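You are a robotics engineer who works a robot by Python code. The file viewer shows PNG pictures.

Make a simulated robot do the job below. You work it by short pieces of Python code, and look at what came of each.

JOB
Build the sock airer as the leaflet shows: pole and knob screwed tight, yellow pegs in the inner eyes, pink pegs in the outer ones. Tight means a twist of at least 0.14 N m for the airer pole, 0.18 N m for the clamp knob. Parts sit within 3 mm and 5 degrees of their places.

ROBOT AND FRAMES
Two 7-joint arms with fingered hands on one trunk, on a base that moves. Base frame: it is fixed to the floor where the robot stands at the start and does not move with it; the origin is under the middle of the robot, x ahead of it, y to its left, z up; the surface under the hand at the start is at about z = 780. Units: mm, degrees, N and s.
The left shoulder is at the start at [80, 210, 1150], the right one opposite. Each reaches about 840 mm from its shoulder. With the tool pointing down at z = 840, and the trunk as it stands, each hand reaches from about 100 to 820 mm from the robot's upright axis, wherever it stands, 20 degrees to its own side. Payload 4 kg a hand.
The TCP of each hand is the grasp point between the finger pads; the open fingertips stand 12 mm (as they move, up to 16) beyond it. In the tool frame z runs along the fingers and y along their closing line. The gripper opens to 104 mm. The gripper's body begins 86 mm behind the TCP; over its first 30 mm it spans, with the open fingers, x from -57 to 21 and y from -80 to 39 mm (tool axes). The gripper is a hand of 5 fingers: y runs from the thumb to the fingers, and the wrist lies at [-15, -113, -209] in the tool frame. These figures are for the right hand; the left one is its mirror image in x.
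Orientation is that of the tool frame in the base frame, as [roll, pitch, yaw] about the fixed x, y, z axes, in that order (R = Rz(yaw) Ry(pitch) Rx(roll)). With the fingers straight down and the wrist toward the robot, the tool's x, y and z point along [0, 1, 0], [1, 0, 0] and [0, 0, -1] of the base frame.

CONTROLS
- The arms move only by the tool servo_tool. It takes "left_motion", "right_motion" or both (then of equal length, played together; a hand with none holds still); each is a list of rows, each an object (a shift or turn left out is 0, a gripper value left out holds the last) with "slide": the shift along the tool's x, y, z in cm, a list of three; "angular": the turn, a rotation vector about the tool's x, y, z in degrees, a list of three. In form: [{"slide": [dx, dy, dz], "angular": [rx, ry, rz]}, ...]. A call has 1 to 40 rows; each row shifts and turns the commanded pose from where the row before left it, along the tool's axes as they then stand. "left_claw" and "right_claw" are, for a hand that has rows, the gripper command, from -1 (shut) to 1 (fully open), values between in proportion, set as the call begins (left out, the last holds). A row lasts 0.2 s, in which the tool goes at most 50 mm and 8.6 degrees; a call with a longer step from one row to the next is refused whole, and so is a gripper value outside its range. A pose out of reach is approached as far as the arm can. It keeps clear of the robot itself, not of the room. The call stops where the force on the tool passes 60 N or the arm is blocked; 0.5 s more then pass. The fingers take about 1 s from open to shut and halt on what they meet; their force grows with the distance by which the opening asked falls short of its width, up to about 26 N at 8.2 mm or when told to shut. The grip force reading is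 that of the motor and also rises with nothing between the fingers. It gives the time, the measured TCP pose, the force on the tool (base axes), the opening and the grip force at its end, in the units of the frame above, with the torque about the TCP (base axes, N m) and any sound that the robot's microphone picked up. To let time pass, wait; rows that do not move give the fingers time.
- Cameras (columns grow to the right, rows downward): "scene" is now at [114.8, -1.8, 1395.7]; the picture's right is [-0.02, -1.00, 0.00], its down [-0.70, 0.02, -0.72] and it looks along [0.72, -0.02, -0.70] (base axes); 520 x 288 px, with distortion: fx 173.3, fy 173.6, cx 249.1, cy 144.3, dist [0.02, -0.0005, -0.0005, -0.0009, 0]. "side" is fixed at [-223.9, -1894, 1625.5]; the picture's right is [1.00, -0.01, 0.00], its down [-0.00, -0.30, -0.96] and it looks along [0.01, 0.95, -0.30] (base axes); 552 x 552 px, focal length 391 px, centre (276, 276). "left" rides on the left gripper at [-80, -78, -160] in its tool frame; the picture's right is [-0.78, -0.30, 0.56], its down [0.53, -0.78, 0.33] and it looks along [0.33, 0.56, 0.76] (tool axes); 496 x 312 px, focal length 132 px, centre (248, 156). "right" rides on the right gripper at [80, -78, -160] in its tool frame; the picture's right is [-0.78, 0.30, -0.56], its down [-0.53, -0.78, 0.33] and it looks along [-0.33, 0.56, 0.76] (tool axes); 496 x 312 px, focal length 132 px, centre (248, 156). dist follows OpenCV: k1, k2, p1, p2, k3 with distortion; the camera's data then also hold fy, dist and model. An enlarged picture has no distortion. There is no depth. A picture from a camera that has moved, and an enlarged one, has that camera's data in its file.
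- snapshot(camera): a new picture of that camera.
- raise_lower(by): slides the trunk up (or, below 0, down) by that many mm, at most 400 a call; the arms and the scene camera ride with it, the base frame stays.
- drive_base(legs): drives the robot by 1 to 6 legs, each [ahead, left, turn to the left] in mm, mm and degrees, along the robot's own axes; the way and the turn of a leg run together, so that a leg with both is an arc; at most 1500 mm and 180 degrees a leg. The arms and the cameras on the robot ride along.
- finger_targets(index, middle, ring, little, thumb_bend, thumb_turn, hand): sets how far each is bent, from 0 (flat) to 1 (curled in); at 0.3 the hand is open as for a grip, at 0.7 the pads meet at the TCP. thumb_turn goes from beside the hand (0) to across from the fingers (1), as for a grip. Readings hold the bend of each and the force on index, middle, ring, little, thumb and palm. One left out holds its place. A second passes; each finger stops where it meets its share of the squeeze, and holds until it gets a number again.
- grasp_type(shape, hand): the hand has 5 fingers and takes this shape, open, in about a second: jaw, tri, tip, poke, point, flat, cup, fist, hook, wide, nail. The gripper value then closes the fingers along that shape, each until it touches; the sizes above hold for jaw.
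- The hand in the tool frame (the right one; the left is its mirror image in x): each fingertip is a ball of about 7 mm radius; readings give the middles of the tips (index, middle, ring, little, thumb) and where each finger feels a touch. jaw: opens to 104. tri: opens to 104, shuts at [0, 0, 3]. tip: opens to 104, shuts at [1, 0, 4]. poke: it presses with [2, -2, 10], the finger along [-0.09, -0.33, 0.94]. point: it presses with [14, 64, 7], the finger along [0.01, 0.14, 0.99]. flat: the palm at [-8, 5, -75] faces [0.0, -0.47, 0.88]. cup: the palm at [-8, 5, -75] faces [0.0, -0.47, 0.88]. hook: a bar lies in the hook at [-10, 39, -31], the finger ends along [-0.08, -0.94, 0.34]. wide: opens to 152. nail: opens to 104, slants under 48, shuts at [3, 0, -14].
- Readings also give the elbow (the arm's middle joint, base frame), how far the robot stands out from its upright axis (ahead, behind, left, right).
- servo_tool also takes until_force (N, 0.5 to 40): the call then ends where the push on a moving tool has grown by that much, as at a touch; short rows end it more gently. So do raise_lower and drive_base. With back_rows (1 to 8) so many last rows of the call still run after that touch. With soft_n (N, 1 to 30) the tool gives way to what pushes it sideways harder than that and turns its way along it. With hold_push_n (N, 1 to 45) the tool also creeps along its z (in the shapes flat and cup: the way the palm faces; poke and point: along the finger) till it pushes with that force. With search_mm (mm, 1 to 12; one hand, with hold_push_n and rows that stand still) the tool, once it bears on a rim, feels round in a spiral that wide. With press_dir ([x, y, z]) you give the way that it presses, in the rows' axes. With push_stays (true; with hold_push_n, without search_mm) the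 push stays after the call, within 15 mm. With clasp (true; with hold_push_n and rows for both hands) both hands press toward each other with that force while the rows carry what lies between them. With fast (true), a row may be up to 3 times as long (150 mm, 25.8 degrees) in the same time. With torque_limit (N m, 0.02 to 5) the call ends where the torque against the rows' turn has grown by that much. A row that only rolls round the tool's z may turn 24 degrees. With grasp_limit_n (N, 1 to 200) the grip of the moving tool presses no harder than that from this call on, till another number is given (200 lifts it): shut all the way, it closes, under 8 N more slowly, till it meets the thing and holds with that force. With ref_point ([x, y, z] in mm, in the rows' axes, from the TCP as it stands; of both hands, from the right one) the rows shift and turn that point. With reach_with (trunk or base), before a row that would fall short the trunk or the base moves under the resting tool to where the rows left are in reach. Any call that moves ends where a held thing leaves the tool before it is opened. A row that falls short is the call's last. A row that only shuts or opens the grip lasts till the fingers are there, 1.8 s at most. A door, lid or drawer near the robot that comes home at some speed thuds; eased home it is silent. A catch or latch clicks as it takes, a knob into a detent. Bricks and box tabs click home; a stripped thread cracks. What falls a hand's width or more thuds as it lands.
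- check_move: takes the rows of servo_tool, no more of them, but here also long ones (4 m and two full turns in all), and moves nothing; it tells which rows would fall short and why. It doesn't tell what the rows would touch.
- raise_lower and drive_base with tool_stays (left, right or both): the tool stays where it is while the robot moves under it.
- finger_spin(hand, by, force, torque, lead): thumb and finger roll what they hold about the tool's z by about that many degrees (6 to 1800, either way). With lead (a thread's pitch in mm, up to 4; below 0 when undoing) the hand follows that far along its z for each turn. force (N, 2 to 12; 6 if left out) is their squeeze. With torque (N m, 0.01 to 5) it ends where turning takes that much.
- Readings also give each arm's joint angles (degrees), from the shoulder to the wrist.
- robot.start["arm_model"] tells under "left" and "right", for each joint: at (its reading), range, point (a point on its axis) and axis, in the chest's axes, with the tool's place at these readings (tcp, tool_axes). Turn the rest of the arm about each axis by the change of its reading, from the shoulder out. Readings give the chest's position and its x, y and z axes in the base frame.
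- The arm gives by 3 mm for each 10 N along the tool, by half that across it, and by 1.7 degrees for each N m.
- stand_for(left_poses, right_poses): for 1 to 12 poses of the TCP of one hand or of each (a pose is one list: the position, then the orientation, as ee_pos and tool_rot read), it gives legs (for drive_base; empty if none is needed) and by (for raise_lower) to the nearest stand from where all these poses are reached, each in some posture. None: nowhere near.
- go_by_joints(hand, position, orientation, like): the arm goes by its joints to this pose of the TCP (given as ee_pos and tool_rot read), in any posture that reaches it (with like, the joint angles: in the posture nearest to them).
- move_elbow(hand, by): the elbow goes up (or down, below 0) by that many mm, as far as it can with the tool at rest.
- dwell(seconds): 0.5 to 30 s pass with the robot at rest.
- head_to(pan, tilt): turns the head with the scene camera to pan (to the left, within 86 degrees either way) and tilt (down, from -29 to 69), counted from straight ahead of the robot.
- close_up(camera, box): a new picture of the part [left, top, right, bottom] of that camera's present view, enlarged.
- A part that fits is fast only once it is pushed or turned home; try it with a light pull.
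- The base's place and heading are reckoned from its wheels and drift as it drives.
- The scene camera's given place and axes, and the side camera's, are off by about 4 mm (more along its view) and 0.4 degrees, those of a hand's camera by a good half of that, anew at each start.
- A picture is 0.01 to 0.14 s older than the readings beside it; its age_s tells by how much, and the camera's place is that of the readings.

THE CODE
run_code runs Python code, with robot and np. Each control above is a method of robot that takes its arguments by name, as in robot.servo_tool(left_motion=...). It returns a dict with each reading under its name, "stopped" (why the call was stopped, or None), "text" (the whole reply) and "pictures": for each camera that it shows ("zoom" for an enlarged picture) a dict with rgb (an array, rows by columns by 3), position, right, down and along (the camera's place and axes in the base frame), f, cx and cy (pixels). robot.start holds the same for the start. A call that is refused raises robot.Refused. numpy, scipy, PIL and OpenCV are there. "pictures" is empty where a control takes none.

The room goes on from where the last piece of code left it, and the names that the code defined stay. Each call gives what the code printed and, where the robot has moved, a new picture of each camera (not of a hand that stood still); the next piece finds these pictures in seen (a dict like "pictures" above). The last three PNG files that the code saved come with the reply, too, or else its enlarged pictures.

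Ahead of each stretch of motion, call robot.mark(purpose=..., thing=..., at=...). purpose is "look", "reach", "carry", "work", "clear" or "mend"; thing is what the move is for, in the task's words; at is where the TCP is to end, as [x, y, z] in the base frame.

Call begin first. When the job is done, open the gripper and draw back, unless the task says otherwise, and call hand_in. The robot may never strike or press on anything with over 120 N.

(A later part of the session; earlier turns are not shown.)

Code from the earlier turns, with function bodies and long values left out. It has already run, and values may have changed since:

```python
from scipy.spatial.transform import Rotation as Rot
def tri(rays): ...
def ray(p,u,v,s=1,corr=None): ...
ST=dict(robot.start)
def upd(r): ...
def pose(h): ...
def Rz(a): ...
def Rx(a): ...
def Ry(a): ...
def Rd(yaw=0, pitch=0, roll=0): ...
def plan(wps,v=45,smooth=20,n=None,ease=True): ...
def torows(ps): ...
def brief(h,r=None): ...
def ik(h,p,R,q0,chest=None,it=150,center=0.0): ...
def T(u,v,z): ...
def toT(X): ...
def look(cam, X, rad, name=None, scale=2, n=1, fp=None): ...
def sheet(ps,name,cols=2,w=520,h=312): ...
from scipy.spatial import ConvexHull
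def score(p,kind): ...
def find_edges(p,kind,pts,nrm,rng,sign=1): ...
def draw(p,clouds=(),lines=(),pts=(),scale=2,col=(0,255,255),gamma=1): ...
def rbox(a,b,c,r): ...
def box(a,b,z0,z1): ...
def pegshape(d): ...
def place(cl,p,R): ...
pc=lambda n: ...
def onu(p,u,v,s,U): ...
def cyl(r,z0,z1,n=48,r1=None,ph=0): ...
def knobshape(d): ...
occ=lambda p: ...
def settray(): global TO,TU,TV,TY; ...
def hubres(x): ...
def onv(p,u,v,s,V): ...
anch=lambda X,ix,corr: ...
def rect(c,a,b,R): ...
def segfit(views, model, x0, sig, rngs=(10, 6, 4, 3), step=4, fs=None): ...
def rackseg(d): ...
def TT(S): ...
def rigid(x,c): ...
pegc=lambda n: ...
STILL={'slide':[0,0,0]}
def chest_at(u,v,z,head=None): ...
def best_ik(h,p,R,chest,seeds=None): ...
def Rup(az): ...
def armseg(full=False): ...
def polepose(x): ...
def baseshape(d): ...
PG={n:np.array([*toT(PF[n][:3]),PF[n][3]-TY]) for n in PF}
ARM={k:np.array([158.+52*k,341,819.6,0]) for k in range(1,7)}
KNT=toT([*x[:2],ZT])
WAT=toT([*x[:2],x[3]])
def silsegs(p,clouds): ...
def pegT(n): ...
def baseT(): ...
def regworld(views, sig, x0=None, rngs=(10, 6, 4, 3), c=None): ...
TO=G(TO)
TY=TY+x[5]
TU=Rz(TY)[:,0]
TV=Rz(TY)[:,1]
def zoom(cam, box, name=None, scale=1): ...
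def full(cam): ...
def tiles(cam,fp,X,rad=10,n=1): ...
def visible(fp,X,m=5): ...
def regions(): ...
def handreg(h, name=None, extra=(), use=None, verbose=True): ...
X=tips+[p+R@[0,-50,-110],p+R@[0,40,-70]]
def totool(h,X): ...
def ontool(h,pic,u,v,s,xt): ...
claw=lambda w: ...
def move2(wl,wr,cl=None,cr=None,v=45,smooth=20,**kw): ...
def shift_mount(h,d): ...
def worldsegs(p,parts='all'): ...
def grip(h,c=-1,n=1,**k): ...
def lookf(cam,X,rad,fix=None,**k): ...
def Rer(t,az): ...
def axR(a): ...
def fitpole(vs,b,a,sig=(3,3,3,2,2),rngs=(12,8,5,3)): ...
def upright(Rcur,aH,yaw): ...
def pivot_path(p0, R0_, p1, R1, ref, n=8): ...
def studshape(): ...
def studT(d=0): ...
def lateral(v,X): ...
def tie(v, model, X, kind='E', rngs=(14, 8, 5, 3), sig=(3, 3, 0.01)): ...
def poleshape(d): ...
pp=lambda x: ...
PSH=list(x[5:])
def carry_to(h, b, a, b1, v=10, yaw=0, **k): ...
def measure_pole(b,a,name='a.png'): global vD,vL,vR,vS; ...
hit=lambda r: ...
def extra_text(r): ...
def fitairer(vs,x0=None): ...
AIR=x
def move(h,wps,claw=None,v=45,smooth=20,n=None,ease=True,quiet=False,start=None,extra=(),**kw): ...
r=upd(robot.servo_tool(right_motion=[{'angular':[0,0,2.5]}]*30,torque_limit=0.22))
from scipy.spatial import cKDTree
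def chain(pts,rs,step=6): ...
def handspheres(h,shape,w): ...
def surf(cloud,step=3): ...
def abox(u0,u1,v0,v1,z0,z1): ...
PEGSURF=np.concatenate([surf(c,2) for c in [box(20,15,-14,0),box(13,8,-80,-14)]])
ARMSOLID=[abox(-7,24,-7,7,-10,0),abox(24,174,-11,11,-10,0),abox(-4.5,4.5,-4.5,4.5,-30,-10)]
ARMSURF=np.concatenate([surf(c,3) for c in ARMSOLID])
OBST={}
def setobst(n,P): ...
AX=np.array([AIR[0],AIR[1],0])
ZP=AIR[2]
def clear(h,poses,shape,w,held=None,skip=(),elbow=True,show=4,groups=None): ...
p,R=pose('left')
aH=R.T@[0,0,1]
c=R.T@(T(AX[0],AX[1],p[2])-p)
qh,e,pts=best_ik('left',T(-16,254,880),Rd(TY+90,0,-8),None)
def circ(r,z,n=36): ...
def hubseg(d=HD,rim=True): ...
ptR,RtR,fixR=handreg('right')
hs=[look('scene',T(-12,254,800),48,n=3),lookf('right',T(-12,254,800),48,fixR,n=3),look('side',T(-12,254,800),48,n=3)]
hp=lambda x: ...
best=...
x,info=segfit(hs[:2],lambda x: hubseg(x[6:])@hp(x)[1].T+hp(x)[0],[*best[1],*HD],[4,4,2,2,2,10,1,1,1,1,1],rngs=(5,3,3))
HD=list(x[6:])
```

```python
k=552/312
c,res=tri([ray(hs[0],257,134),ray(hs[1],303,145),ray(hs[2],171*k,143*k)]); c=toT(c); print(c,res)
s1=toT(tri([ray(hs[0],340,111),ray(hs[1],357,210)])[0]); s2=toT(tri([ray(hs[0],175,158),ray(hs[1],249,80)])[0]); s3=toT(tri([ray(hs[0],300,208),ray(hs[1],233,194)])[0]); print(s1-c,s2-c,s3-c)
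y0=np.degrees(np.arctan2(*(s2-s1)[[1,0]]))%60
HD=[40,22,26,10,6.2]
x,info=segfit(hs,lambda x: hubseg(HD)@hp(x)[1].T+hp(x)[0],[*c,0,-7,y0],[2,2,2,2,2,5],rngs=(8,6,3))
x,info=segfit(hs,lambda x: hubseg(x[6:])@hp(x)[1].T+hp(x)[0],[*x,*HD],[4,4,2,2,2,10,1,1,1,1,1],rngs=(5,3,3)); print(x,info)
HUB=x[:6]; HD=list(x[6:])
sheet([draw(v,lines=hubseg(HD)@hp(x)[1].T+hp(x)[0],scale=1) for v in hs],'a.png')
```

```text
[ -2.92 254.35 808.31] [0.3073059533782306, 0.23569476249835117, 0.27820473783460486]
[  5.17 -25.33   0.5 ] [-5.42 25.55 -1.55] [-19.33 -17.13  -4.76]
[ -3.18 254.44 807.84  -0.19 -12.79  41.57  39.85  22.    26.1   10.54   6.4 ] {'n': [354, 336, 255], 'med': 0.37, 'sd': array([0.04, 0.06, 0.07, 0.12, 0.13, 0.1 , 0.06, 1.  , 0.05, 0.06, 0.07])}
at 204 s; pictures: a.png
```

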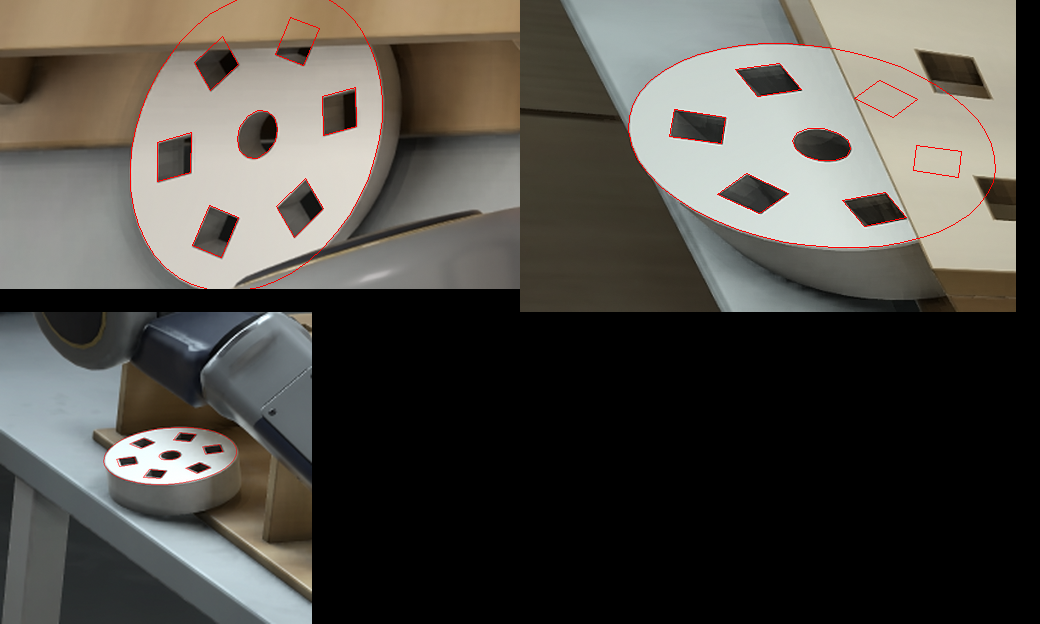

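```python
import inspect
def clear(h,poses,shape,w,held=None,skip=(),elbow=True,show=4,groups=None):
    S,G=handspheres(h,shape,w); res={}; q=ST[h+'_joint angles']; Mi=Rz(-TY)
    if held is not None: S=np.vstack([S,np.c_[held,np.zeros(len(held))]]); G=np.concatenate([G,['held']*len(held)])
    if groups is not None: k=np.isin(G,groups); S,G=S[k],G[k]
    for i,(p,R) in enumerate(poses):
        X=np.c_[S[:,:3]@R.T+p,S[:,3]]; g=G
        if elbow:
            q,e,pts=ik(h,p,R,q); c=np.array(chain([pts[5],pts[3],pts[1]],[50,60,50],25)); X=np.vstack([X,c]); g=np.concatenate([G,['arm']*len(c)])
        Y=(X[:,:3]-TO)@Mi.T
        D={n:t.query(Y,distance_upper_bound=160)[0]-X[:,3] for n,t in OBST.items() if n not in skip}
        ontray=(Y[:,0]>-2)&(Y[:,0]<490)&(Y[:,1]>-2)&(Y[:,1]<362)
        if 'table' not in skip: D['table']=np.hypot(np.clip(-40-0.04*Y[:,1]-Y[:,0],0,None),np.clip(Y[:,2]-np.where(ontray,786,779),0,None))-X[:,3]
        D['wall']=553-0.048*Y[:,1]-Y[:,0]-X[:,3]; D['rwall']=Y[:,1]+645-X[:,3]
        for n,d in D.items():
            k=d.argmin()
            if n not in res or d[k]<res[n][0]: res[n]=(round(float(d[k]),1),str(g[k]),i)
    out=sorted(res.items(),key=lambda a:a[1][0])
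    if show: print('clear:',out[:show])
    return out
hc,hR=hp(HUB); setobst('hub',toT_all(surf(cyl(40,-22,0))@hR.T+hc) if False else (surf(cyl(40,-22,0))@hR.T+hc-TO)@Rz(TY))
mid=hc-10*hR[:,2]
for t in (20,24,28):
    Rg=Rd(TY+90,0,-t); g=mid-3.5*Rg[:,2]
    print(t,end=' '); clear('left',[(g-s*Rg[:,2],Rg) for s in range(0,90,5)],'tri',102,elbow=False)
Rg=Rd(TY+90,0,-25); g=mid-3.5*Rg[:,2]
p,R=pose('left'); d=Rz(TY+205)[:,0]
wl=[(p+d*45+[0,0,22],R),(p+d*90+[0,0,50],R),(T(60,-130,1050),Rup(TY-15)),(T(70,20,1030),Rd(TY-35,25,20)),(T(20,160,990),Rd(TY+25,10,0)),(g-110*Rg[:,2],Rg),(g-60*Rg[:,2],Rg)]
ps=plan([(p,R)]+wl,smooth=18); print(len(ps)); clear('left',ps,'jaw',100,show=6)
print(robot.check_move(left_motion=torows(ps)[:40])['text'])
q=ST['left_joint angles']
for a_,B in ps[::3]:
    q,e,pts=ik('left',a_,B,q); print(toT(a_).round(0),toT(pts[5]).round(0),toT(pts[3]).round(0),q.round(0))
sheet([full('scene')],'a.png',1,520,288)
```

```text
20 clear: [('table', (3.4, 'thumbtip', 0)), ('hub', (4.2, 'index', 0)), ('rack', (8.0, 'index', 0)), ('Y1', (70.0, 'thumbtip', 0))]
24 clear: [('table', (3.4, 'thumbtip', 0)), ('hub', (4.3, 'index', 0)), ('rack', (11.5, 'index', 0)), ('Y1', (70.0, 'thumbtip', 0))]
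28 clear: [('table', (3.4, 'thumbtip', 0)), ('hub', (4.5, 'index', 0)), ('rack', (14.8, 'index', 0)), ('Y1', (70.0, 'thumbtip', 0))]
41
clear: [('pole', (0.9, 'index', 0)), ('base', (13.3, 'camera', 0)), ('table', (21.5, 'camera', 0)), ('rack', (24.3, 'indextip', 40)), ('P1', (34.9, 'arm', 0)), ('hub', (42.9, 'fingers', 40))]
every row is in reach
left fingertips at the last pose, as now bent (base frame): [[511.0, 186.0, 854.0], [495.0, 184.0, 847.0], [479.0, 181.0, 843.0], [461.0, 180.0, 848.0], [513.0, 141.0, 852.0]]
[ 176. -194.  983.] [ -22. -118.  873.] [-100.  158.  963.] [ -56.   22.  -22.   48. -128.  -62.   10.]
[ 102. -227. 1028.] [ -96. -149.  920.] [-117.  148.  963.] [ -67.   22.  -21.   57. -118.  -64.   -6.]
[  79. -187. 1041.] [-124.  -72.  990.] [-149.  224.  948.] [ -66.    6.  -18.   89. -102.  -47.  -14.]
[  64. -142. 1048.] [-119.   11. 1050.] [-182.  289.  953.] [-63.  -8. -15. 112. -70. -31. -30.]
[  62. -100. 1046.] [-130.   38. 1075.] [-193.  309.  959.] [-62. -12. -16. 121. -66. -39. -18.]
[  65.  -61. 1041.] [-141.   45. 1098.] [-192.  306.  958.] [-61. -12. -21. 125. -67. -54.  -2.]
[  67.  -23. 1036.] [-138.   57. 1128.] [-191.  297.  956.] [-58. -10. -22. 131. -62. -69.   9.]
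[  69.   16. 1030.] [-121.   77. 1161.] [-188.  284.  953.] [-53.  -7. -21. 137. -52. -82.  17.]
[  53.   68. 1016.] [-132.   85. 1166.] [-192.  290.  954.] [-53.  -9. -24. 139. -60. -97.  34.]
[  34.  121. 1001.] [-131.   96. 1171.] [-198.  294.  956.] [ -51.  -10.  -25.  141.  -64. -110.   48.]
[ 14. 169. 982.] [-127.  113. 1166.] [-234.  311.  967.] [ -41.  -17.  -29.  144.  -65. -115.   64.]
[ -9. 200. 952.] [-142.  119. 1133.] [-282.  349.  998.] [ -40.  -30.  -30.  141.  -68. -112.   95.]
[-32. 231. 923.] [-150.  129. 1104.] [-323.  363. 1031.] [ -36.  -40.  -28.  138.  -65. -109.  123.]
[-34. 254. 870.] [-136.  141. 1053.] [-350.  352. 1047.] [-30. -44. -20. 130. -56. -99. 141.]
at 204 s; pictures: scene, side, a.png
```

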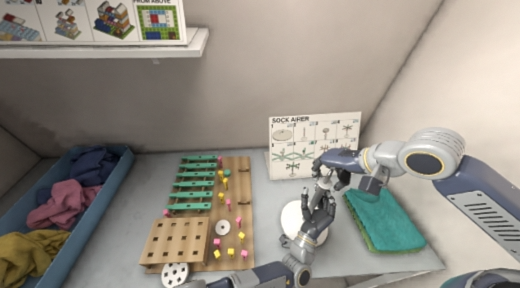

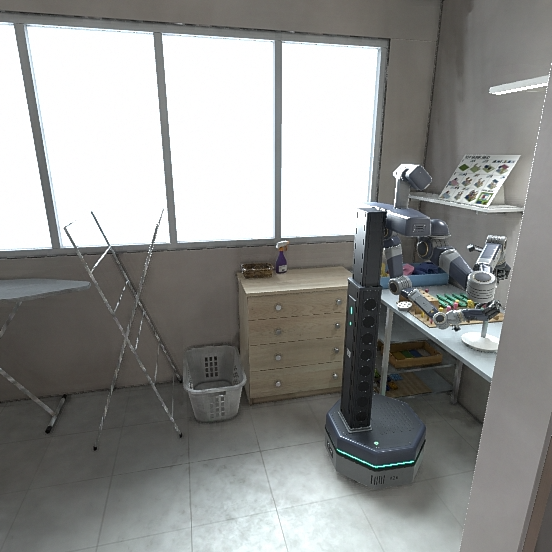

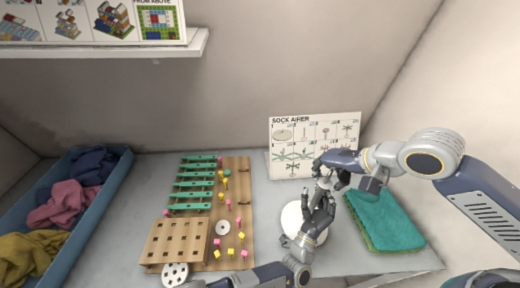

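```python
def move2(wl,wr,cl=None,cr=None,v=45,smooth=20,lead=0,sl=None,sr=None,**kw):
    pl=plan([sl or pose('left')]+wl,v=v,smooth=smooth); pr=plan([sr or pose('right')]+wr,v=v,smooth=smooth)
    L,Rr=torows(pl),torows(pr); n=max(len(L),len(Rr))
    a={'left_motion':[STILL]*lead+L+[STILL]*(n-len(L)),'right_motion':[STILL]*lead+Rr+[STILL]*(n-len(Rr))}
    t=robot.check_move(**a)['text']
    if 'every row is in reach' not in t or 'fall short' in t: raise RuntimeError(t)
    if cl is not None: a['left_claw']=cl
    if cr is not None: a['right_claw']=cr
    r=upd(robot.servo_tool(**a,**kw))
    for h,w in (('left',wl),('right',wr)):
        p,R=pose(h); print(n,'rows; err',p-w[-1][0],Rot.from_matrix(R@w[-1][1].T).as_rotvec(degrees=True)); brief(h)
    extra_text(r)
    return r
Rg=Rd(TY+90,0,-22); g=mid-4*Rg[:,2]
p,R=pose('left')
wl=[(p+d*45+[0,0,22],R),(p+d*85+[0,0,45],R),(T(90,-110,1040),Rup(TY-10)),(T(110,40,1020),Rd(TY-25,25,15)),(T(50,180,980),Rd(TY+35,8,-3)),(g-115*Rg[:,2],Rg)]
ps=plan([(p,R)]+wl,smooth=18,v=48); print(len(ps)); clear('left',ps,'jaw',100,show=6)
pr,Rr=pose('right')
waitR=(T(160,-330,1165),Rd(TY+60))
wr=[(pr+[0,0,50],Rr),(pr+[0,0,85],Rr),waitR]
clear('right',plan([(pr,Rr)]+wr,smooth=18),'tri',70)
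robot.mark(purpose='clear',thing='airer pole; left hand on to the hub',at=wl[-1][0].tolist())
r=move2(wl,wr,cl=1,cr=claw(70),v=48,smooth=18,lead=3)
r=upd(robot.grasp_type(shape='tri',hand='left'))
```

```text
36
clear: [('pole', (0.9, 'index', 0)), ('base', (13.3, 'camera', 0)), ('table', (21.5, 'camera', 0)), ('P1', (34.9, 'arm', 0)), ('Y2', (55.4, 'arm', 0)), ('rack', (58.0, 'indextip', 33))]
clear: [('pole', (9.3, 'curled', 0)), ('rwall', (102.0, 'arm', 3)), ('table', (276.0, 'indextip', 0)), ('wall', (347.4, 'curled', 6))]
35 rows; err [ 1.67  1.6  -1.43] [ 0.22 -0.17 -0.19]
left t 217.7 pos [490.9, 161.3, 907.0] rot [179.8, 22.2, -170.4] F [0.0, 0.3, 0.0] T [0.02, 0.0, 0.01] open 98.5 grip 0.2 ff [0.0, 0.0, 0.0, 0.1, 0.1, 0.0] q [-14.9, -48.7, -30.1, 137.1, -64.4, -97.5, 128.6] elbow [144.6, 155.2, 1060.2] stopped None
35 rows; err [0.   0.42 2.3 ] [-0.23 -0.34 -0.17]
right t 217.7 pos [791.9, -380.4, 1167.3] rot [-179.9, 0.4, 159.7] F [1.0, -0.3, -0.8] T [-0.02, 0.03, 0.03] open 71.4 grip 0.0 ff [0.0, 0.0, 0.0, 0.0, 0.0, 0.0] q [79.6, 83.3, -54.6, 90.8, 111.3, -99.5, -42.1] elbow [535.8, -578.7, 1203.5] stopped None
  > left joints allow a turn about the tool's z of: [80.0, -40.0]
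  > right joints allow a turn about the tool's z of: [90.0, -50.0]
at 219 s; pictures: scene, right, left, side
```

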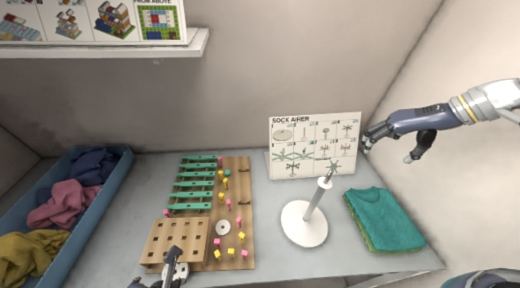

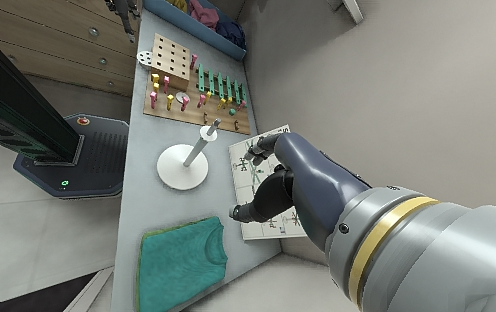

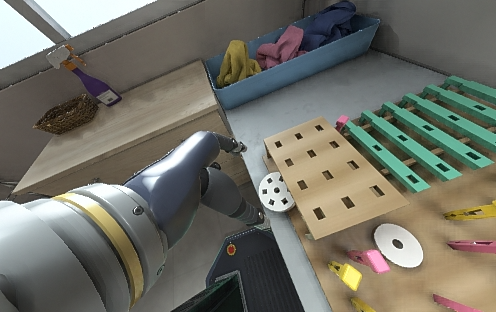

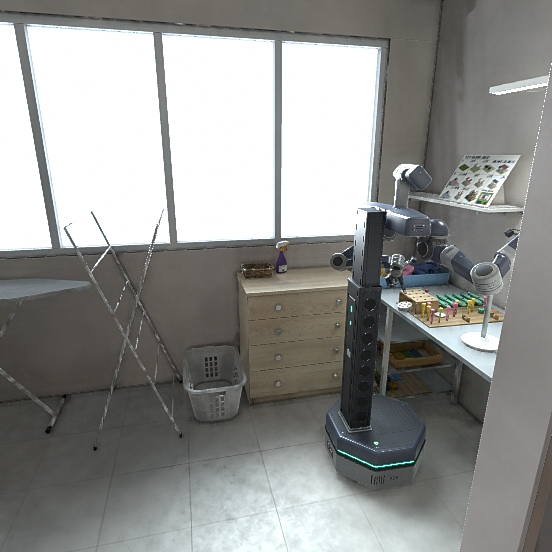

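```python
pt,Rt,fixL=handreg('left','a.png'); print(ST['left_fingertips'])
g=mid-4.5*Rg[:,2]
robot.mark(purpose='reach',thing='hub',at=g.tolist())
r=move('left',[(g-40*Rg[:,2],Rg),(g,Rg)],start=(pt,Rt),v=25,smooth=8)
pt,Rt,fixL=handreg('left'); print('hub middle in the hand',Rt.T@(mid-pt),ST['left_fingertips'])
tips=[pt+Rt@t for t in ST['left_fingertips']]
v1=lookf('left',mid,70,fixL,n=2); v2=look('side',mid,75,n=2)
draw(v1,lines=hubseg(HD)@hR.T+hc,pts=tips,gamma=.7).save('b.png'); draw(v2,lines=hubseg(HD)@hR.T+hc,pts=tips,scale=1.5).save('c.png')
```

```text
left true-read [0.58 1.47 0.45] [ 0.06 -0.01 -0.03] in tool [-0.93  1.35 -0.1 ] {'n': [885, 404, 1147], 'med': 0.12, 'sd': array([0.06, 0.09, 0.16, 0.03, 0.02, 0.02])}
[[-7.7, 58.0, 3.1], [8.7, 59.2, 4.0], [25.4, -7.8, -50.5], [37.9, -9.0, -56.8], [0.4, -59.4, 1.4]]
6 rows; err [-0.18 -2.36  0.94] [-0.37 -0.06  0.28]
left t 220.3 pos [531.3, 164.7, 803.2] rot [-179.6, 22.0, -169.7] F [-0.5, -0.7, 0.1] T [-0.02, -0.02, 0.02] open 102.7 grip 0.0 ff [0.1, 0.0, 0.1, 0.0, 0.0, 0.0] q [-10.4, -39.1, -20.1, 116.5, -54.9, -83.9, 133.2] elbow [176.7, 130.9, 1025.7] stopped None
  > left joints allow a turn about the tool's z of: [90.0, -100.0]
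left true-read [1.79 0.25 0.71] [-0.03  0.07  0.04] in tool [-1.94 -0.08  0.02] {'n': [871, 1008], 'med': 0.12, 'sd': array([0.09, 0.07, 0.12, 0.03, 0.02, 0.03])}
hub middle in the hand [1.73 2.39 5.56] [[-7.7, 58.0, 3.1], [8.7, 59.2, 4.0], [25.4, -7.4, -55.0], [35.4, -9.2, -61.2], [-1.2, -58.8, 2.1]]
at 220 s; pictures: scene, left, side, a.png, b.png, c.png
```

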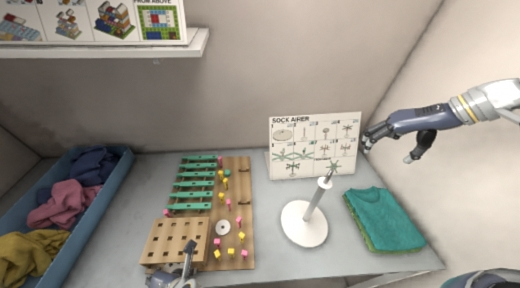

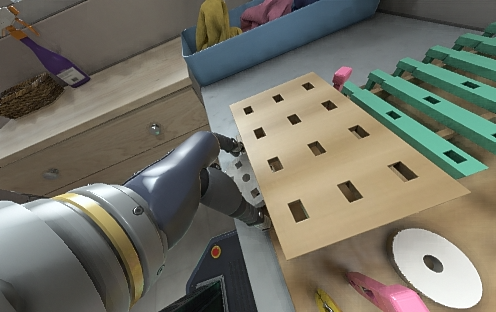

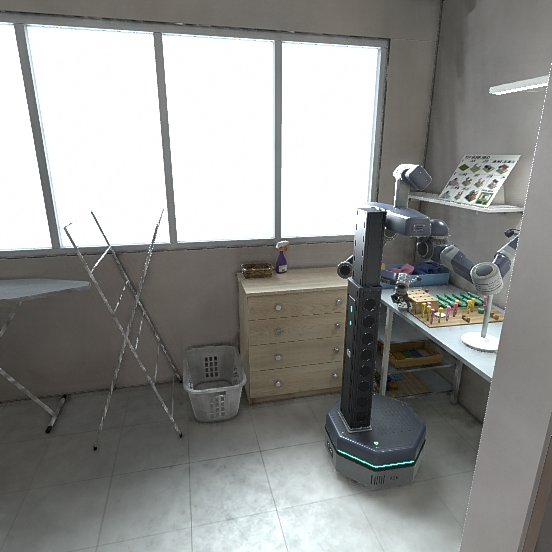

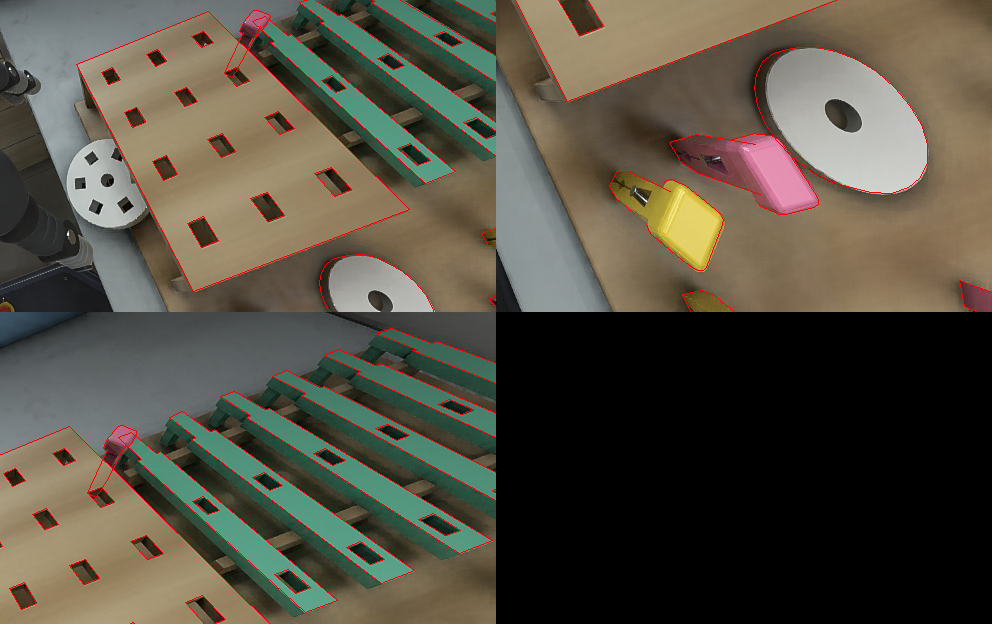

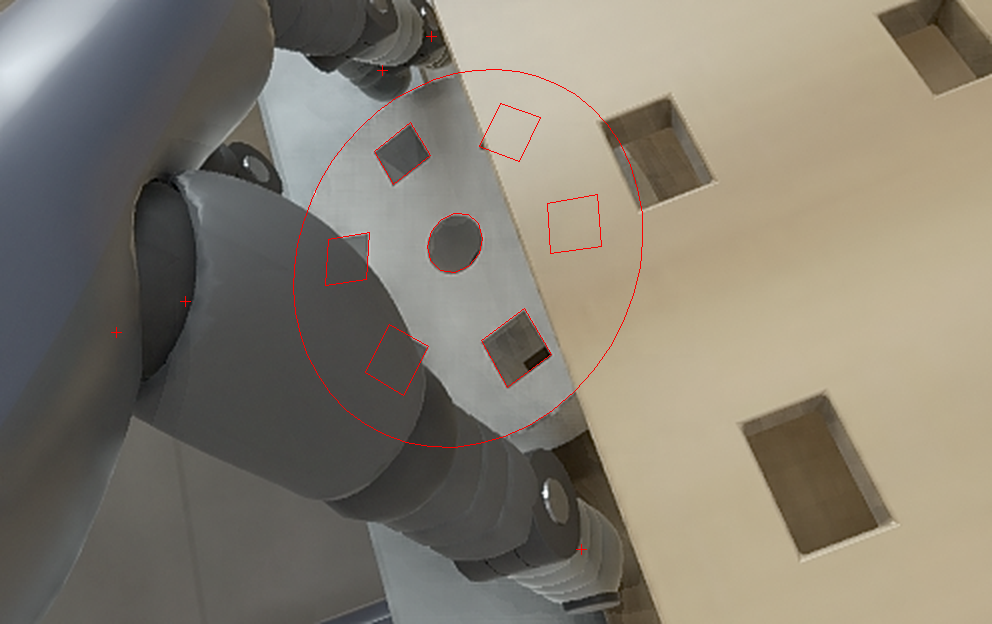

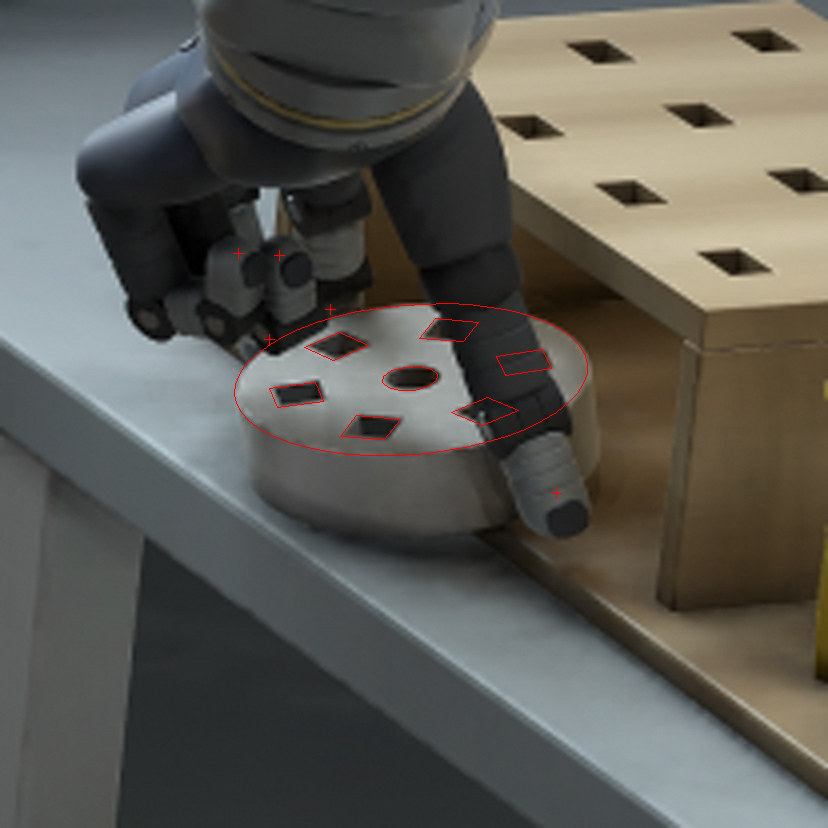

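```python
r=grip('left',-1,grasp_limit_n=15)
pt,Rt,fixL=handreg('left')
def fithub(views,c,R,sig=(3,3,3,3,3,5),rngs=(16,10,6,3),rim=True):
    S=hubseg(HD,rim); pp=lambda x:(c+x[:3],Rot.from_rotvec(np.radians(x[3:6])).as_matrix()@R)
    x,info=segfit(views,lambda x: S@pp(x)[1].T+pp(x)[0],np.zeros(6),sig,rngs=rngs); return (*pp(x),info)
v1=lookf('left',hc,45,fixL,n=2); v2=look('side',hc,48,n=2); v3=look('scene',hc,48,n=2)
hc,hR,info=fithub([v1,v2,v3],hc,hR); print(toT(hc),info)
hcH=Rt.T@(hc-pt); hRH=Rt.T@hR; print(hcH,hRH[:,2])
sheet([draw(v,lines=hubseg(HD)@hR.T+hc,scale=1) for v in (v1,v2,v3)],'a.png')
OBST.pop('hub',None)
HUBPTS=surf(cyl(40,-22,0,24),8)
def hubpose(top,yaw):
    # tool pose that puts the hub level, top centre at top, socket 0 at azimuth yaw (tray frame)
    R=Rz(TY+yaw)@hRH.T; return top-R@hcH,R
ZTOP=ZP+308.7
y_now=np.degrees(np.arctan2(hR[:,0]@TV,hR[:,0]@TU)); print('socket azimuth now',y_now,'hand yaw 90')
for dy in (-90,-110,-130,-150):
    p1,R1=hubpose(T(AX[0],AX[1],ZTOP+22+15),y_now+dy); q,e,pts=best_ik('left',p1,R1,None); print(dy,round(e),q.round(0),toT(pts[3]).round(0),toT(pts[5]).round(0))
```

```text
left t 221.6 pos [530.5, 165.0, 801.8] rot [-179.7, 22.0, -169.7] F [0.0, 0.0, 0.9] T [-0.02, -0.02, -0.01] open 83.7 grip 12.9 ff [0.0, 1.5, 0.1, 0.0, 1.4, 0.1] q [-10.5, -39.2, -20.0, 116.5, -55.0, -83.8, 133.2] elbow [177.7, 130.0, 1024.8] stopped None
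[[-8.0, 54.3, 3.9], [9.4, 43.4, 4.2], [25.4, -7.4, -55.0], [35.9, -9.3, -62.1], [0.2, -47.1, 3.8]] [None, [8.2, 39.3, 4.2], None, None, [1.5, -40.8, 1.1]]
  > left joints allow a turn about the tool's z of: [90.0, -100.0]
left true-read [1.48 0.41 0.58] [-0.03  0.07  0.04] in tool [-1.64  0.14  0.04] {'n': [866, 1010], 'med': 0.11, 'sd': array([0.09, 0.07, 0.12, 0.03, 0.02, 0.03])}
[ -6.35 251.72 807.86] {'n': [201, 220, 210], 'med': 0.42, 'sd': array([0.05, 0.06, 0.08, 0.14, 0.19, 0.12])}
[ 1.59 -0.98 -6.54] [-0.19  0.   -0.98]
socket azimuth now 40.50671365034495 hand yaw 90
-90 0 [ -26.   95.  -73.   77.   51. -104.   97.] [ 117.  122. 1267.] [  32. -153. 1355.]
-110 0 [-20.  88. -65.  82.  49. -96.  76.] [ 126.  147. 1230.] [  56. -117. 1355.]
-130 0 [-15.  85. -61.  82.  56. -87.  54.] [ 131.  171. 1214.] [  90.  -91. 1355.]
-150 0 [-14.  83. -58.  78.  67. -82.  29.] [ 131.  181. 1203.] [ 131.  -79. 1355.]
at 222 s; pictures: scene, left, side, a.png
```

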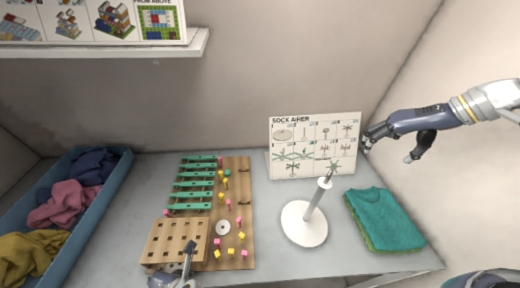

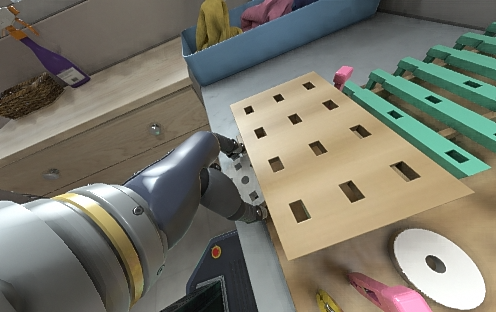

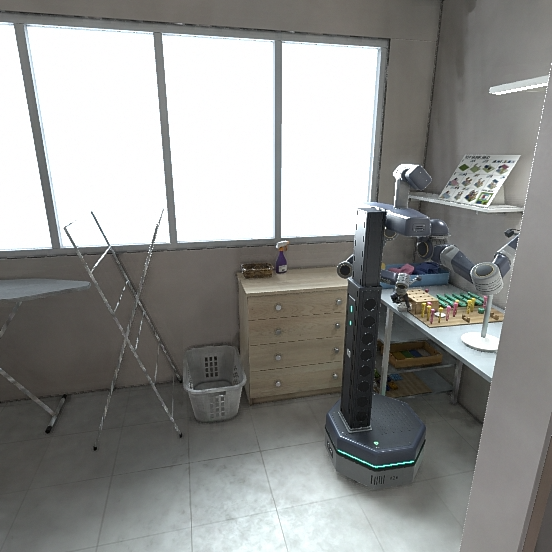

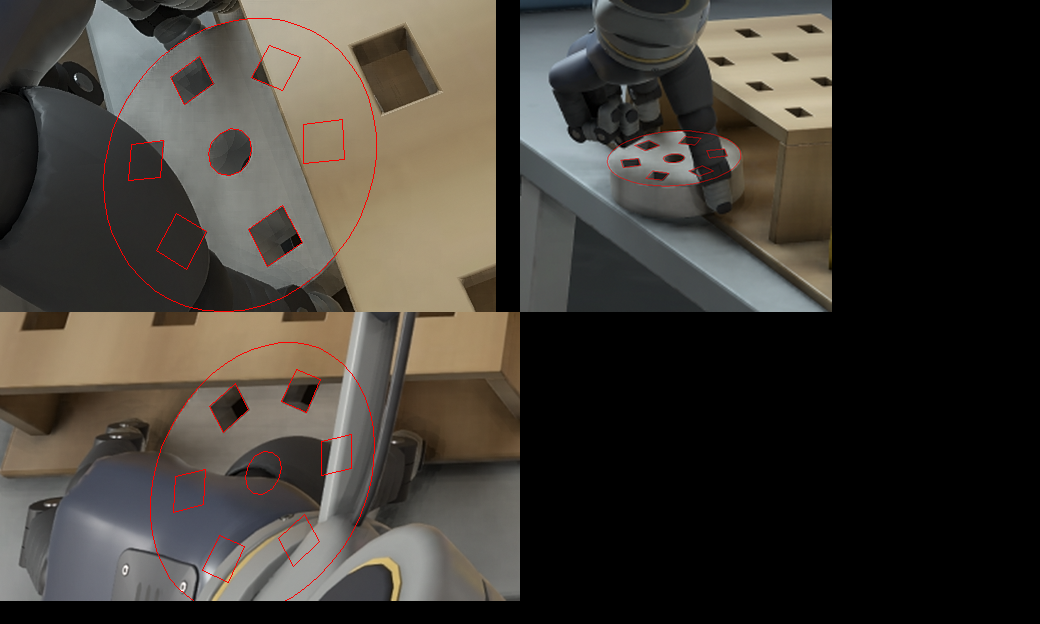

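```python
r=upd(robot.servo_tool(left_motion=[STILL]*3)); brief('left'); print(ST['left_fingertips'],r.get('left_touch'),ST['left_bend'])
tips=[pt+Rt@t for t in ST['left_fingertips']]
v1=lookf('left',tips[:2],25,fixL,n=2); draw(v1,pts=tips,gamma=.6).save('a.png')
v2=look('scene',tips[:2]+[pt+Rt@[-14,26,-77]],30,n=2); draw(v2,pts=tips,gamma=.6).save('b.png')
print([toT(t) for t in tips])
```

```text
left t 222.5 pos [530.5, 165.1, 802.2] rot [-180.0, 22.0, -169.7] F [0.5, 0.7, 1.0] T [0.07, -0.03, -0.02] open 82.5 grip 14.7 ff [5.9, 7.6, 0.0, 0.0, 12.7, 0.0] q [-10.5, -39.2, -20.0, 116.5, -55.1, -83.9, 133.2] elbow [177.7, 130.0, 1024.8] stopped None
[[-7.9, 47.6, 6.0], [9.4, 43.4, 4.2], [25.5, -7.4, -63.1], [35.7, -7.5, -70.0], [0.1, -44.3, 4.4]] [[-7.2, 38.8, -5.2], [8.4, 39.8, 3.4], None, None, [1.3, -38.4, 3.4]] [0.36, 0.41, 1.0, 1.0, 0.41, 0.99]
[array([  6.83, 300.35, 799.51]), array([ -9.86, 296.02, 794.75]), array([-49.61, 245.26, 851.43]), array([-61.65, 245.1 , 854.02]), array([ -0.61, 208.39, 798.49])]
at 223 s; pictures: scene, side, a.png, b.png
```

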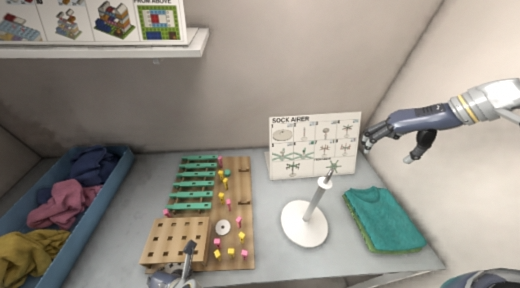

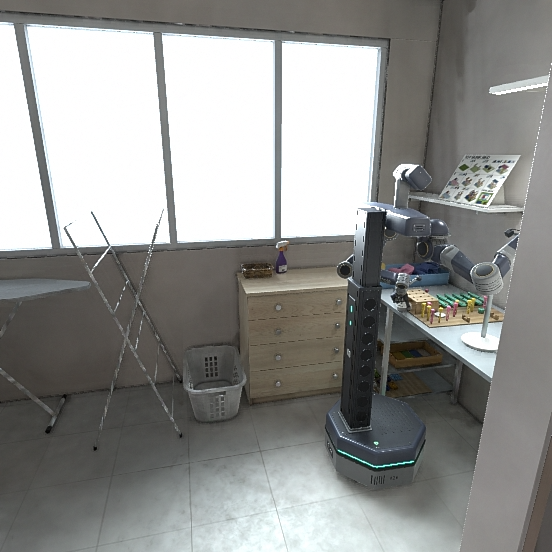

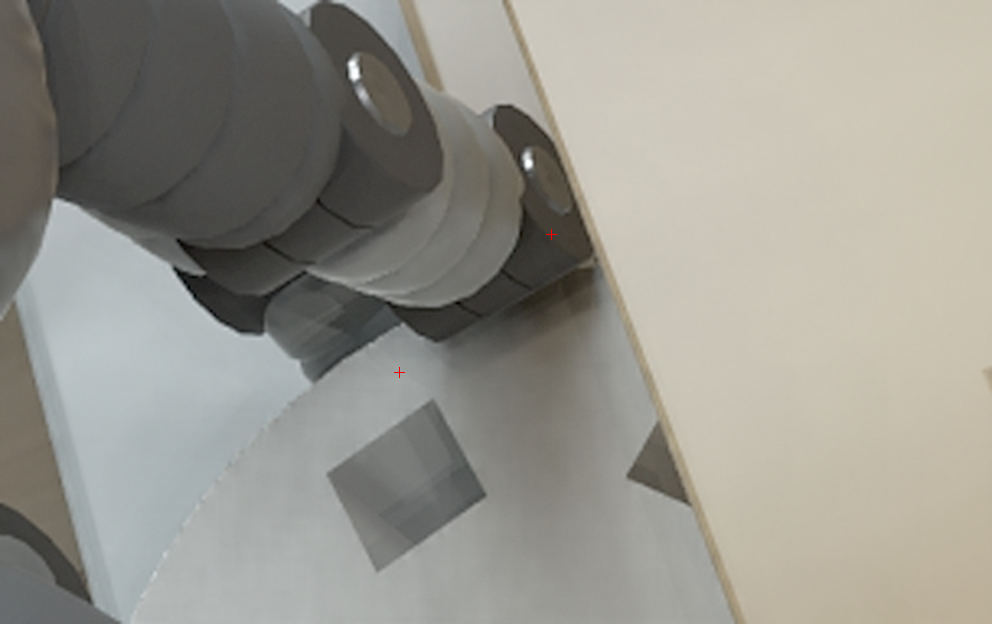

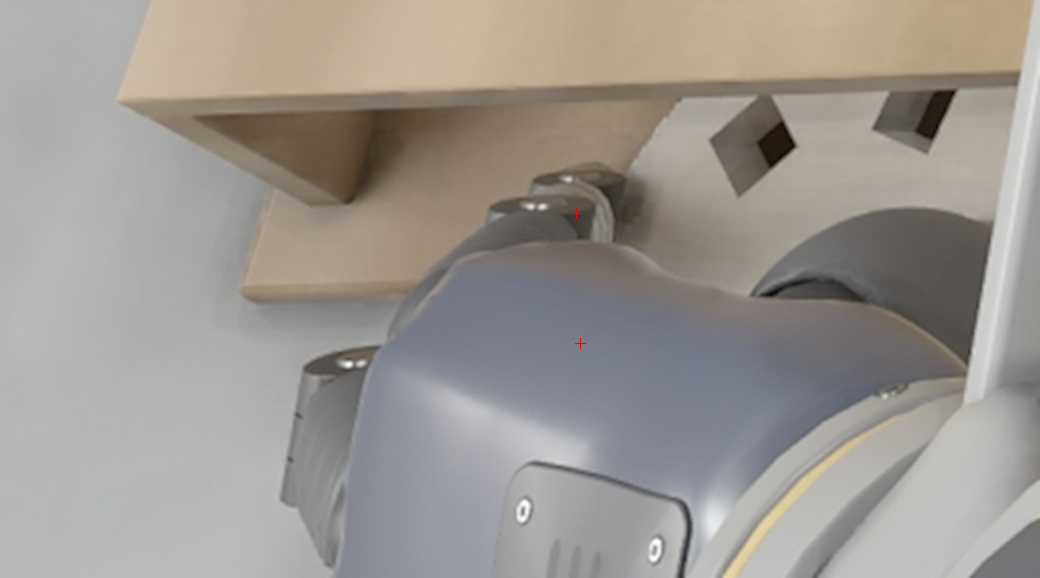

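```python
robot.mark(purpose='carry',thing='hub onto the pole',at=T(AX[0],AX[1],ZP+250.5+22-7).tolist())
r=move('left',[(pt+[0,0,12]-5*TU,Rt)],start=(pt,Rt),v=5); print(ST['left_fingertips'],r.get('left_touch'))
pt,Rt,fixL=handreg('left')
hc=pt+Rt@hcH; hR=Rt@hRH
v1=lookf('left',hc,45,fixL,n=2); v2=look('side',hc,48,n=2); v3=look('scene',hc,48,n=2)
hc,hR,info=fithub([v1,v2,v3],hc,hR,sig=(3,3,3,6,6,5),rngs=(25,16,10,6,3)); print(toT(hc),info)
hcH=Rt.T@(hc-pt); hRH=Rt.T@hR; print(hcH,hRH[:,2])
sheet([draw(v,lines=hubseg(HD)@hR.T+hc,scale=1) for v in (v1,v2,v3)],'a.png')
```

```text
3 rows; err [-1.46  0.34  0.52] [ 0.05 -0.17 -0.04]
left t 223.5 pos [525.6, 164.9, 814.9] rot [-179.7, 22.1, -169.7] F [-0.1, -0.4, -1.0] T [-0.02, 0.04, 0.0] open 82.5 grip 15.4 ff [5.1, 7.7, 0.1, 0.1, 12.7, 0.0] q [-10.7, -40.7, -20.9, 119.1, -55.7, -85.1, 132.6] elbow [168.3, 133.6, 1031.9] stopped None
  > left joints allow a turn about the tool's z of: [90.0, -130.0]
[[-7.9, 47.6, 6.0], [9.4, 43.4, 4.2], [24.6, -4.0, -65.8], [37.6, -6.1, -69.7], [0.1, -44.3, 4.4]] [[-6.7, 38.9, -5.1], [8.1, 40.2, 3.6], None, None, [0.9, -39.3, 3.2]]
left true-read [1.29 0.7  0.02] [0.15 0.06 0.06] in tool [-1.3   0.46  0.5 ] {'n': [894, 1060], 'med': 0.12, 'sd': array([0.08, 0.08, 0.13, 0.04, 0.02, 0.03])}
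[-11.75 252.86 819.52] {'n': [240, 227, 229], 'med': 0.51, 'sd': array([0.05, 0.07, 0.08, 0.13, 0.18, 0.12])}
[ 2.28 -0.89 -5.88] [-0.21  0.01 -0.98]
at 224 s; pictures: scene, left, side, a.png
```

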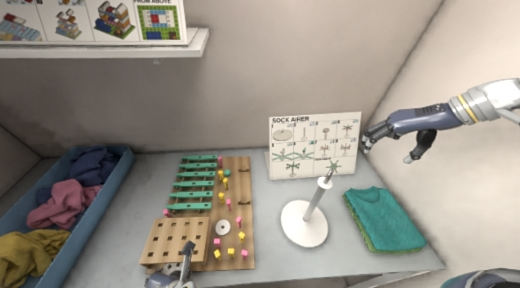

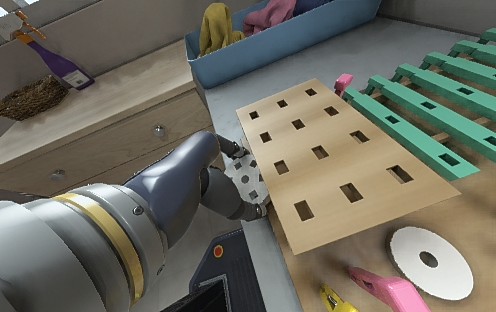

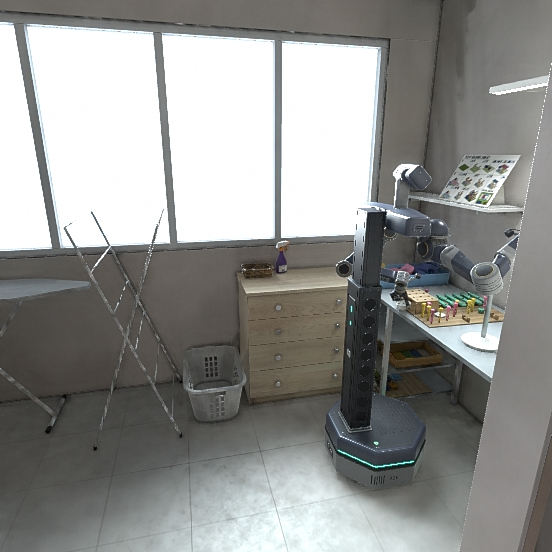

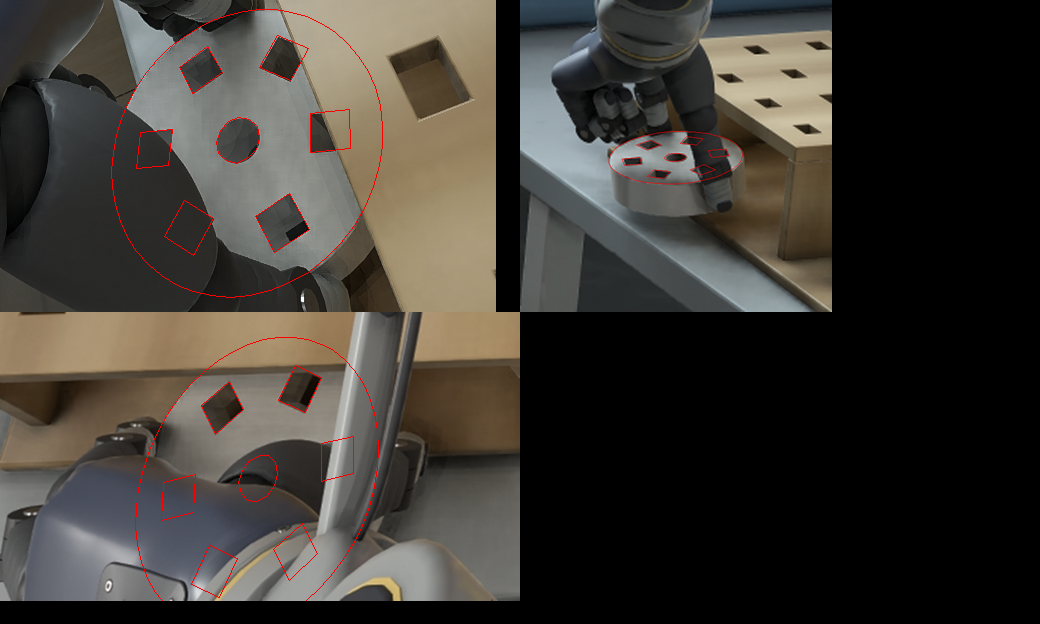

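```python
def hubwp(top,yaw,tilt=0):
    R=Rot.from_rotvec(-TV*np.radians(tilt)).as_matrix()@Rz(TY+yaw)@hRH.T; return top-R@hcH,R
y_now=np.degrees(np.arctan2(hR[:,0]@TV,hR[:,0]@TU))
wl=[(pt-32*TU+[0,0,12],Rt),(pt-38*TU+[0,0,85],Rt),hubwp(T(50,190,990),y_now-40,4),hubwp(T(130,-20,1130),y_now-100),hubwp(T(AX[0],AX[1]+10,ZTOP+22+55),-90),hubwp(T(AX[0],AX[1],ZTOP+22+8),-90)]
ps=plan([(pt,Rt)]+wl,smooth=14,v=42); print(len(ps))
o=clear('left',ps,'tri',82,held=HUBPTS@hRH.T+hcH,show=6)
r=move('left',wl,start=(pt,Rt),smooth=14,v=42); print(ST['left_fingertips'],r.get('left_touch'))
pt,Rt=pose('left'); ptR,RtR,fixR=handreg('right')
hc=pt+Rt@hcH; hR=Rt@hRH
X=[hc,T(AX[0],AX[1],ZP+250)]
v1=lookf('right',X,42,fixR,n=2); v2=look('side',X,42,n=2); v3=look('scene',X,42,n=2); v4=look('left',X,42,n=2)
POLEC=lambda: place(poleshape(PSH),T(AX[0],AX[1],ZP),np.eye(3))
sheet([draw(v,POLEC(),lines=hubseg(HD)@hR.T+hc,scale=1) for v in (v1,v2,v3,v4)],'a.png')
```

```text
25
clear: [('pole', (8.0, 'held', 24)), ('rack', (11.4, 'index', 0)), ('table', (12.0, 'held', 0)), ('Y1', (80.5, 'thumbtip', 0)), ('P2', (89.6, 'held', 7)), ('Y2', (111.9, 'thumbtip', 7))]
Traceback (most recent call last):
  File "code81", line 8, in <module>
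    r=move('left',wl,start=(pt,Rt),smooth=14,v=42); print(ST['left_fingertips'],r.get('left_touch'))
  File "code69", line 7, in move
    if 'every row is in reach' not in t: raise RuntimeError(t)
                                         ^^^^^^^^^^^^^^^^^^^^^
RuntimeError: left hand would fall short: row 21, 22 (row 21: joint 1, 2, 3 at its end (1 is at the shoulder); short by 26.0 mm and 4.0 degrees; another posture of the arm reaches the last pose; with reach_with the robot looks for a place from which the rows are in reach)
left fingertips at the last pose, as now bent (base frame): [[788.0, -293.0, 1144.0], [794.0, -277.0, 1142.0], [767.0, -226.0, 1206.0], [771.0, -214.0, 1207.0], [713.0, -241.0, 1143.0]]
at 224 s; pictures: scene, side
```

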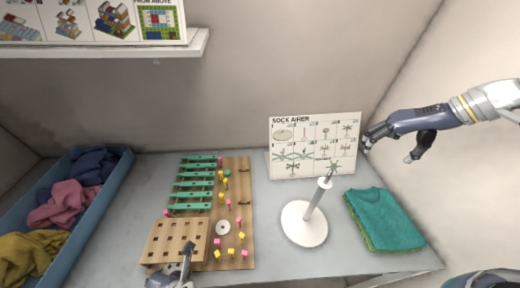

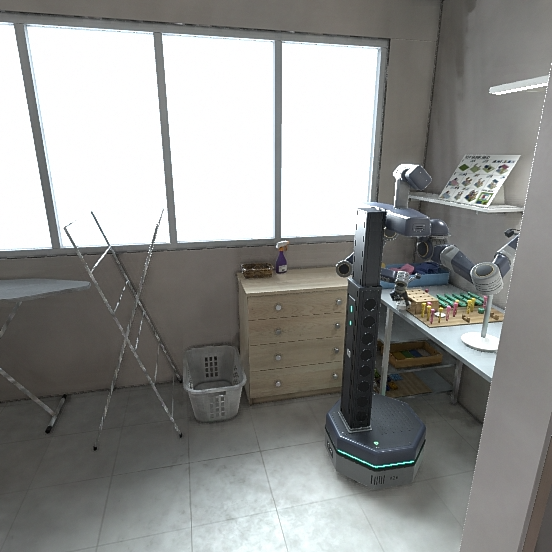

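```python
def okpath(h,wps,start=None,**k):
    ps=plan([start or pose(h)]+wps,**k); t=robot.check_move(**{h+'_motion':torows(ps)[:40]})['text']; return 'every row is in reach' in t,len(ps)-1,t.split('\n')[0][:170]
cands={}
for nm,mids in {'a':[(T(110,260,980),-50),(T(200,120,1080),-100),(T(190,-80,1160),-125)],'b':[(T(120,280,950),-60),(T(220,150,1030),-110),(T(200,-60,1140),-130)],'c':[(T(80,300,1000),-60),(T(150,180,1130),-110),(T(160,-40,1180),-130)],'d':[(T(130,220,1000),-50),(T(200,30,1110),-110)]}.items():
    wl=[(pt-32*TU+[0,0,12],Rt),(pt-38*TU+[0,0,85],Rt)]+[hubwp(x,y_now+dy) for x,dy in mids]+[hubwp(T(AX[0],AX[1]+8,ZTOP+22+48),-90),hubwp(T(AX[0],AX[1],ZTOP+22+8),-90)]
    cands[nm]=wl; print(nm,okpath('left',wl,(pt,Rt),smooth=14,v=42))
sheet([full('scene')],'a.png',1,520,288)
```

```text
a (True, 27, 'every row is in reach')
b (True, 30, 'every row is in reach')
c (False, 30, "left hand would fall short: row 7, 8, 9, 10, 11, 12, 13, 14, 15, 16, 17, 18, 19, 20, 21, 22, 23, 24, 25 (row 7: the arm would meet the robot's body; short by 18.0 mm and ")
d (True, 26, 'every row is in reach')
at 224 s; pictures: scene, side, a.png
```

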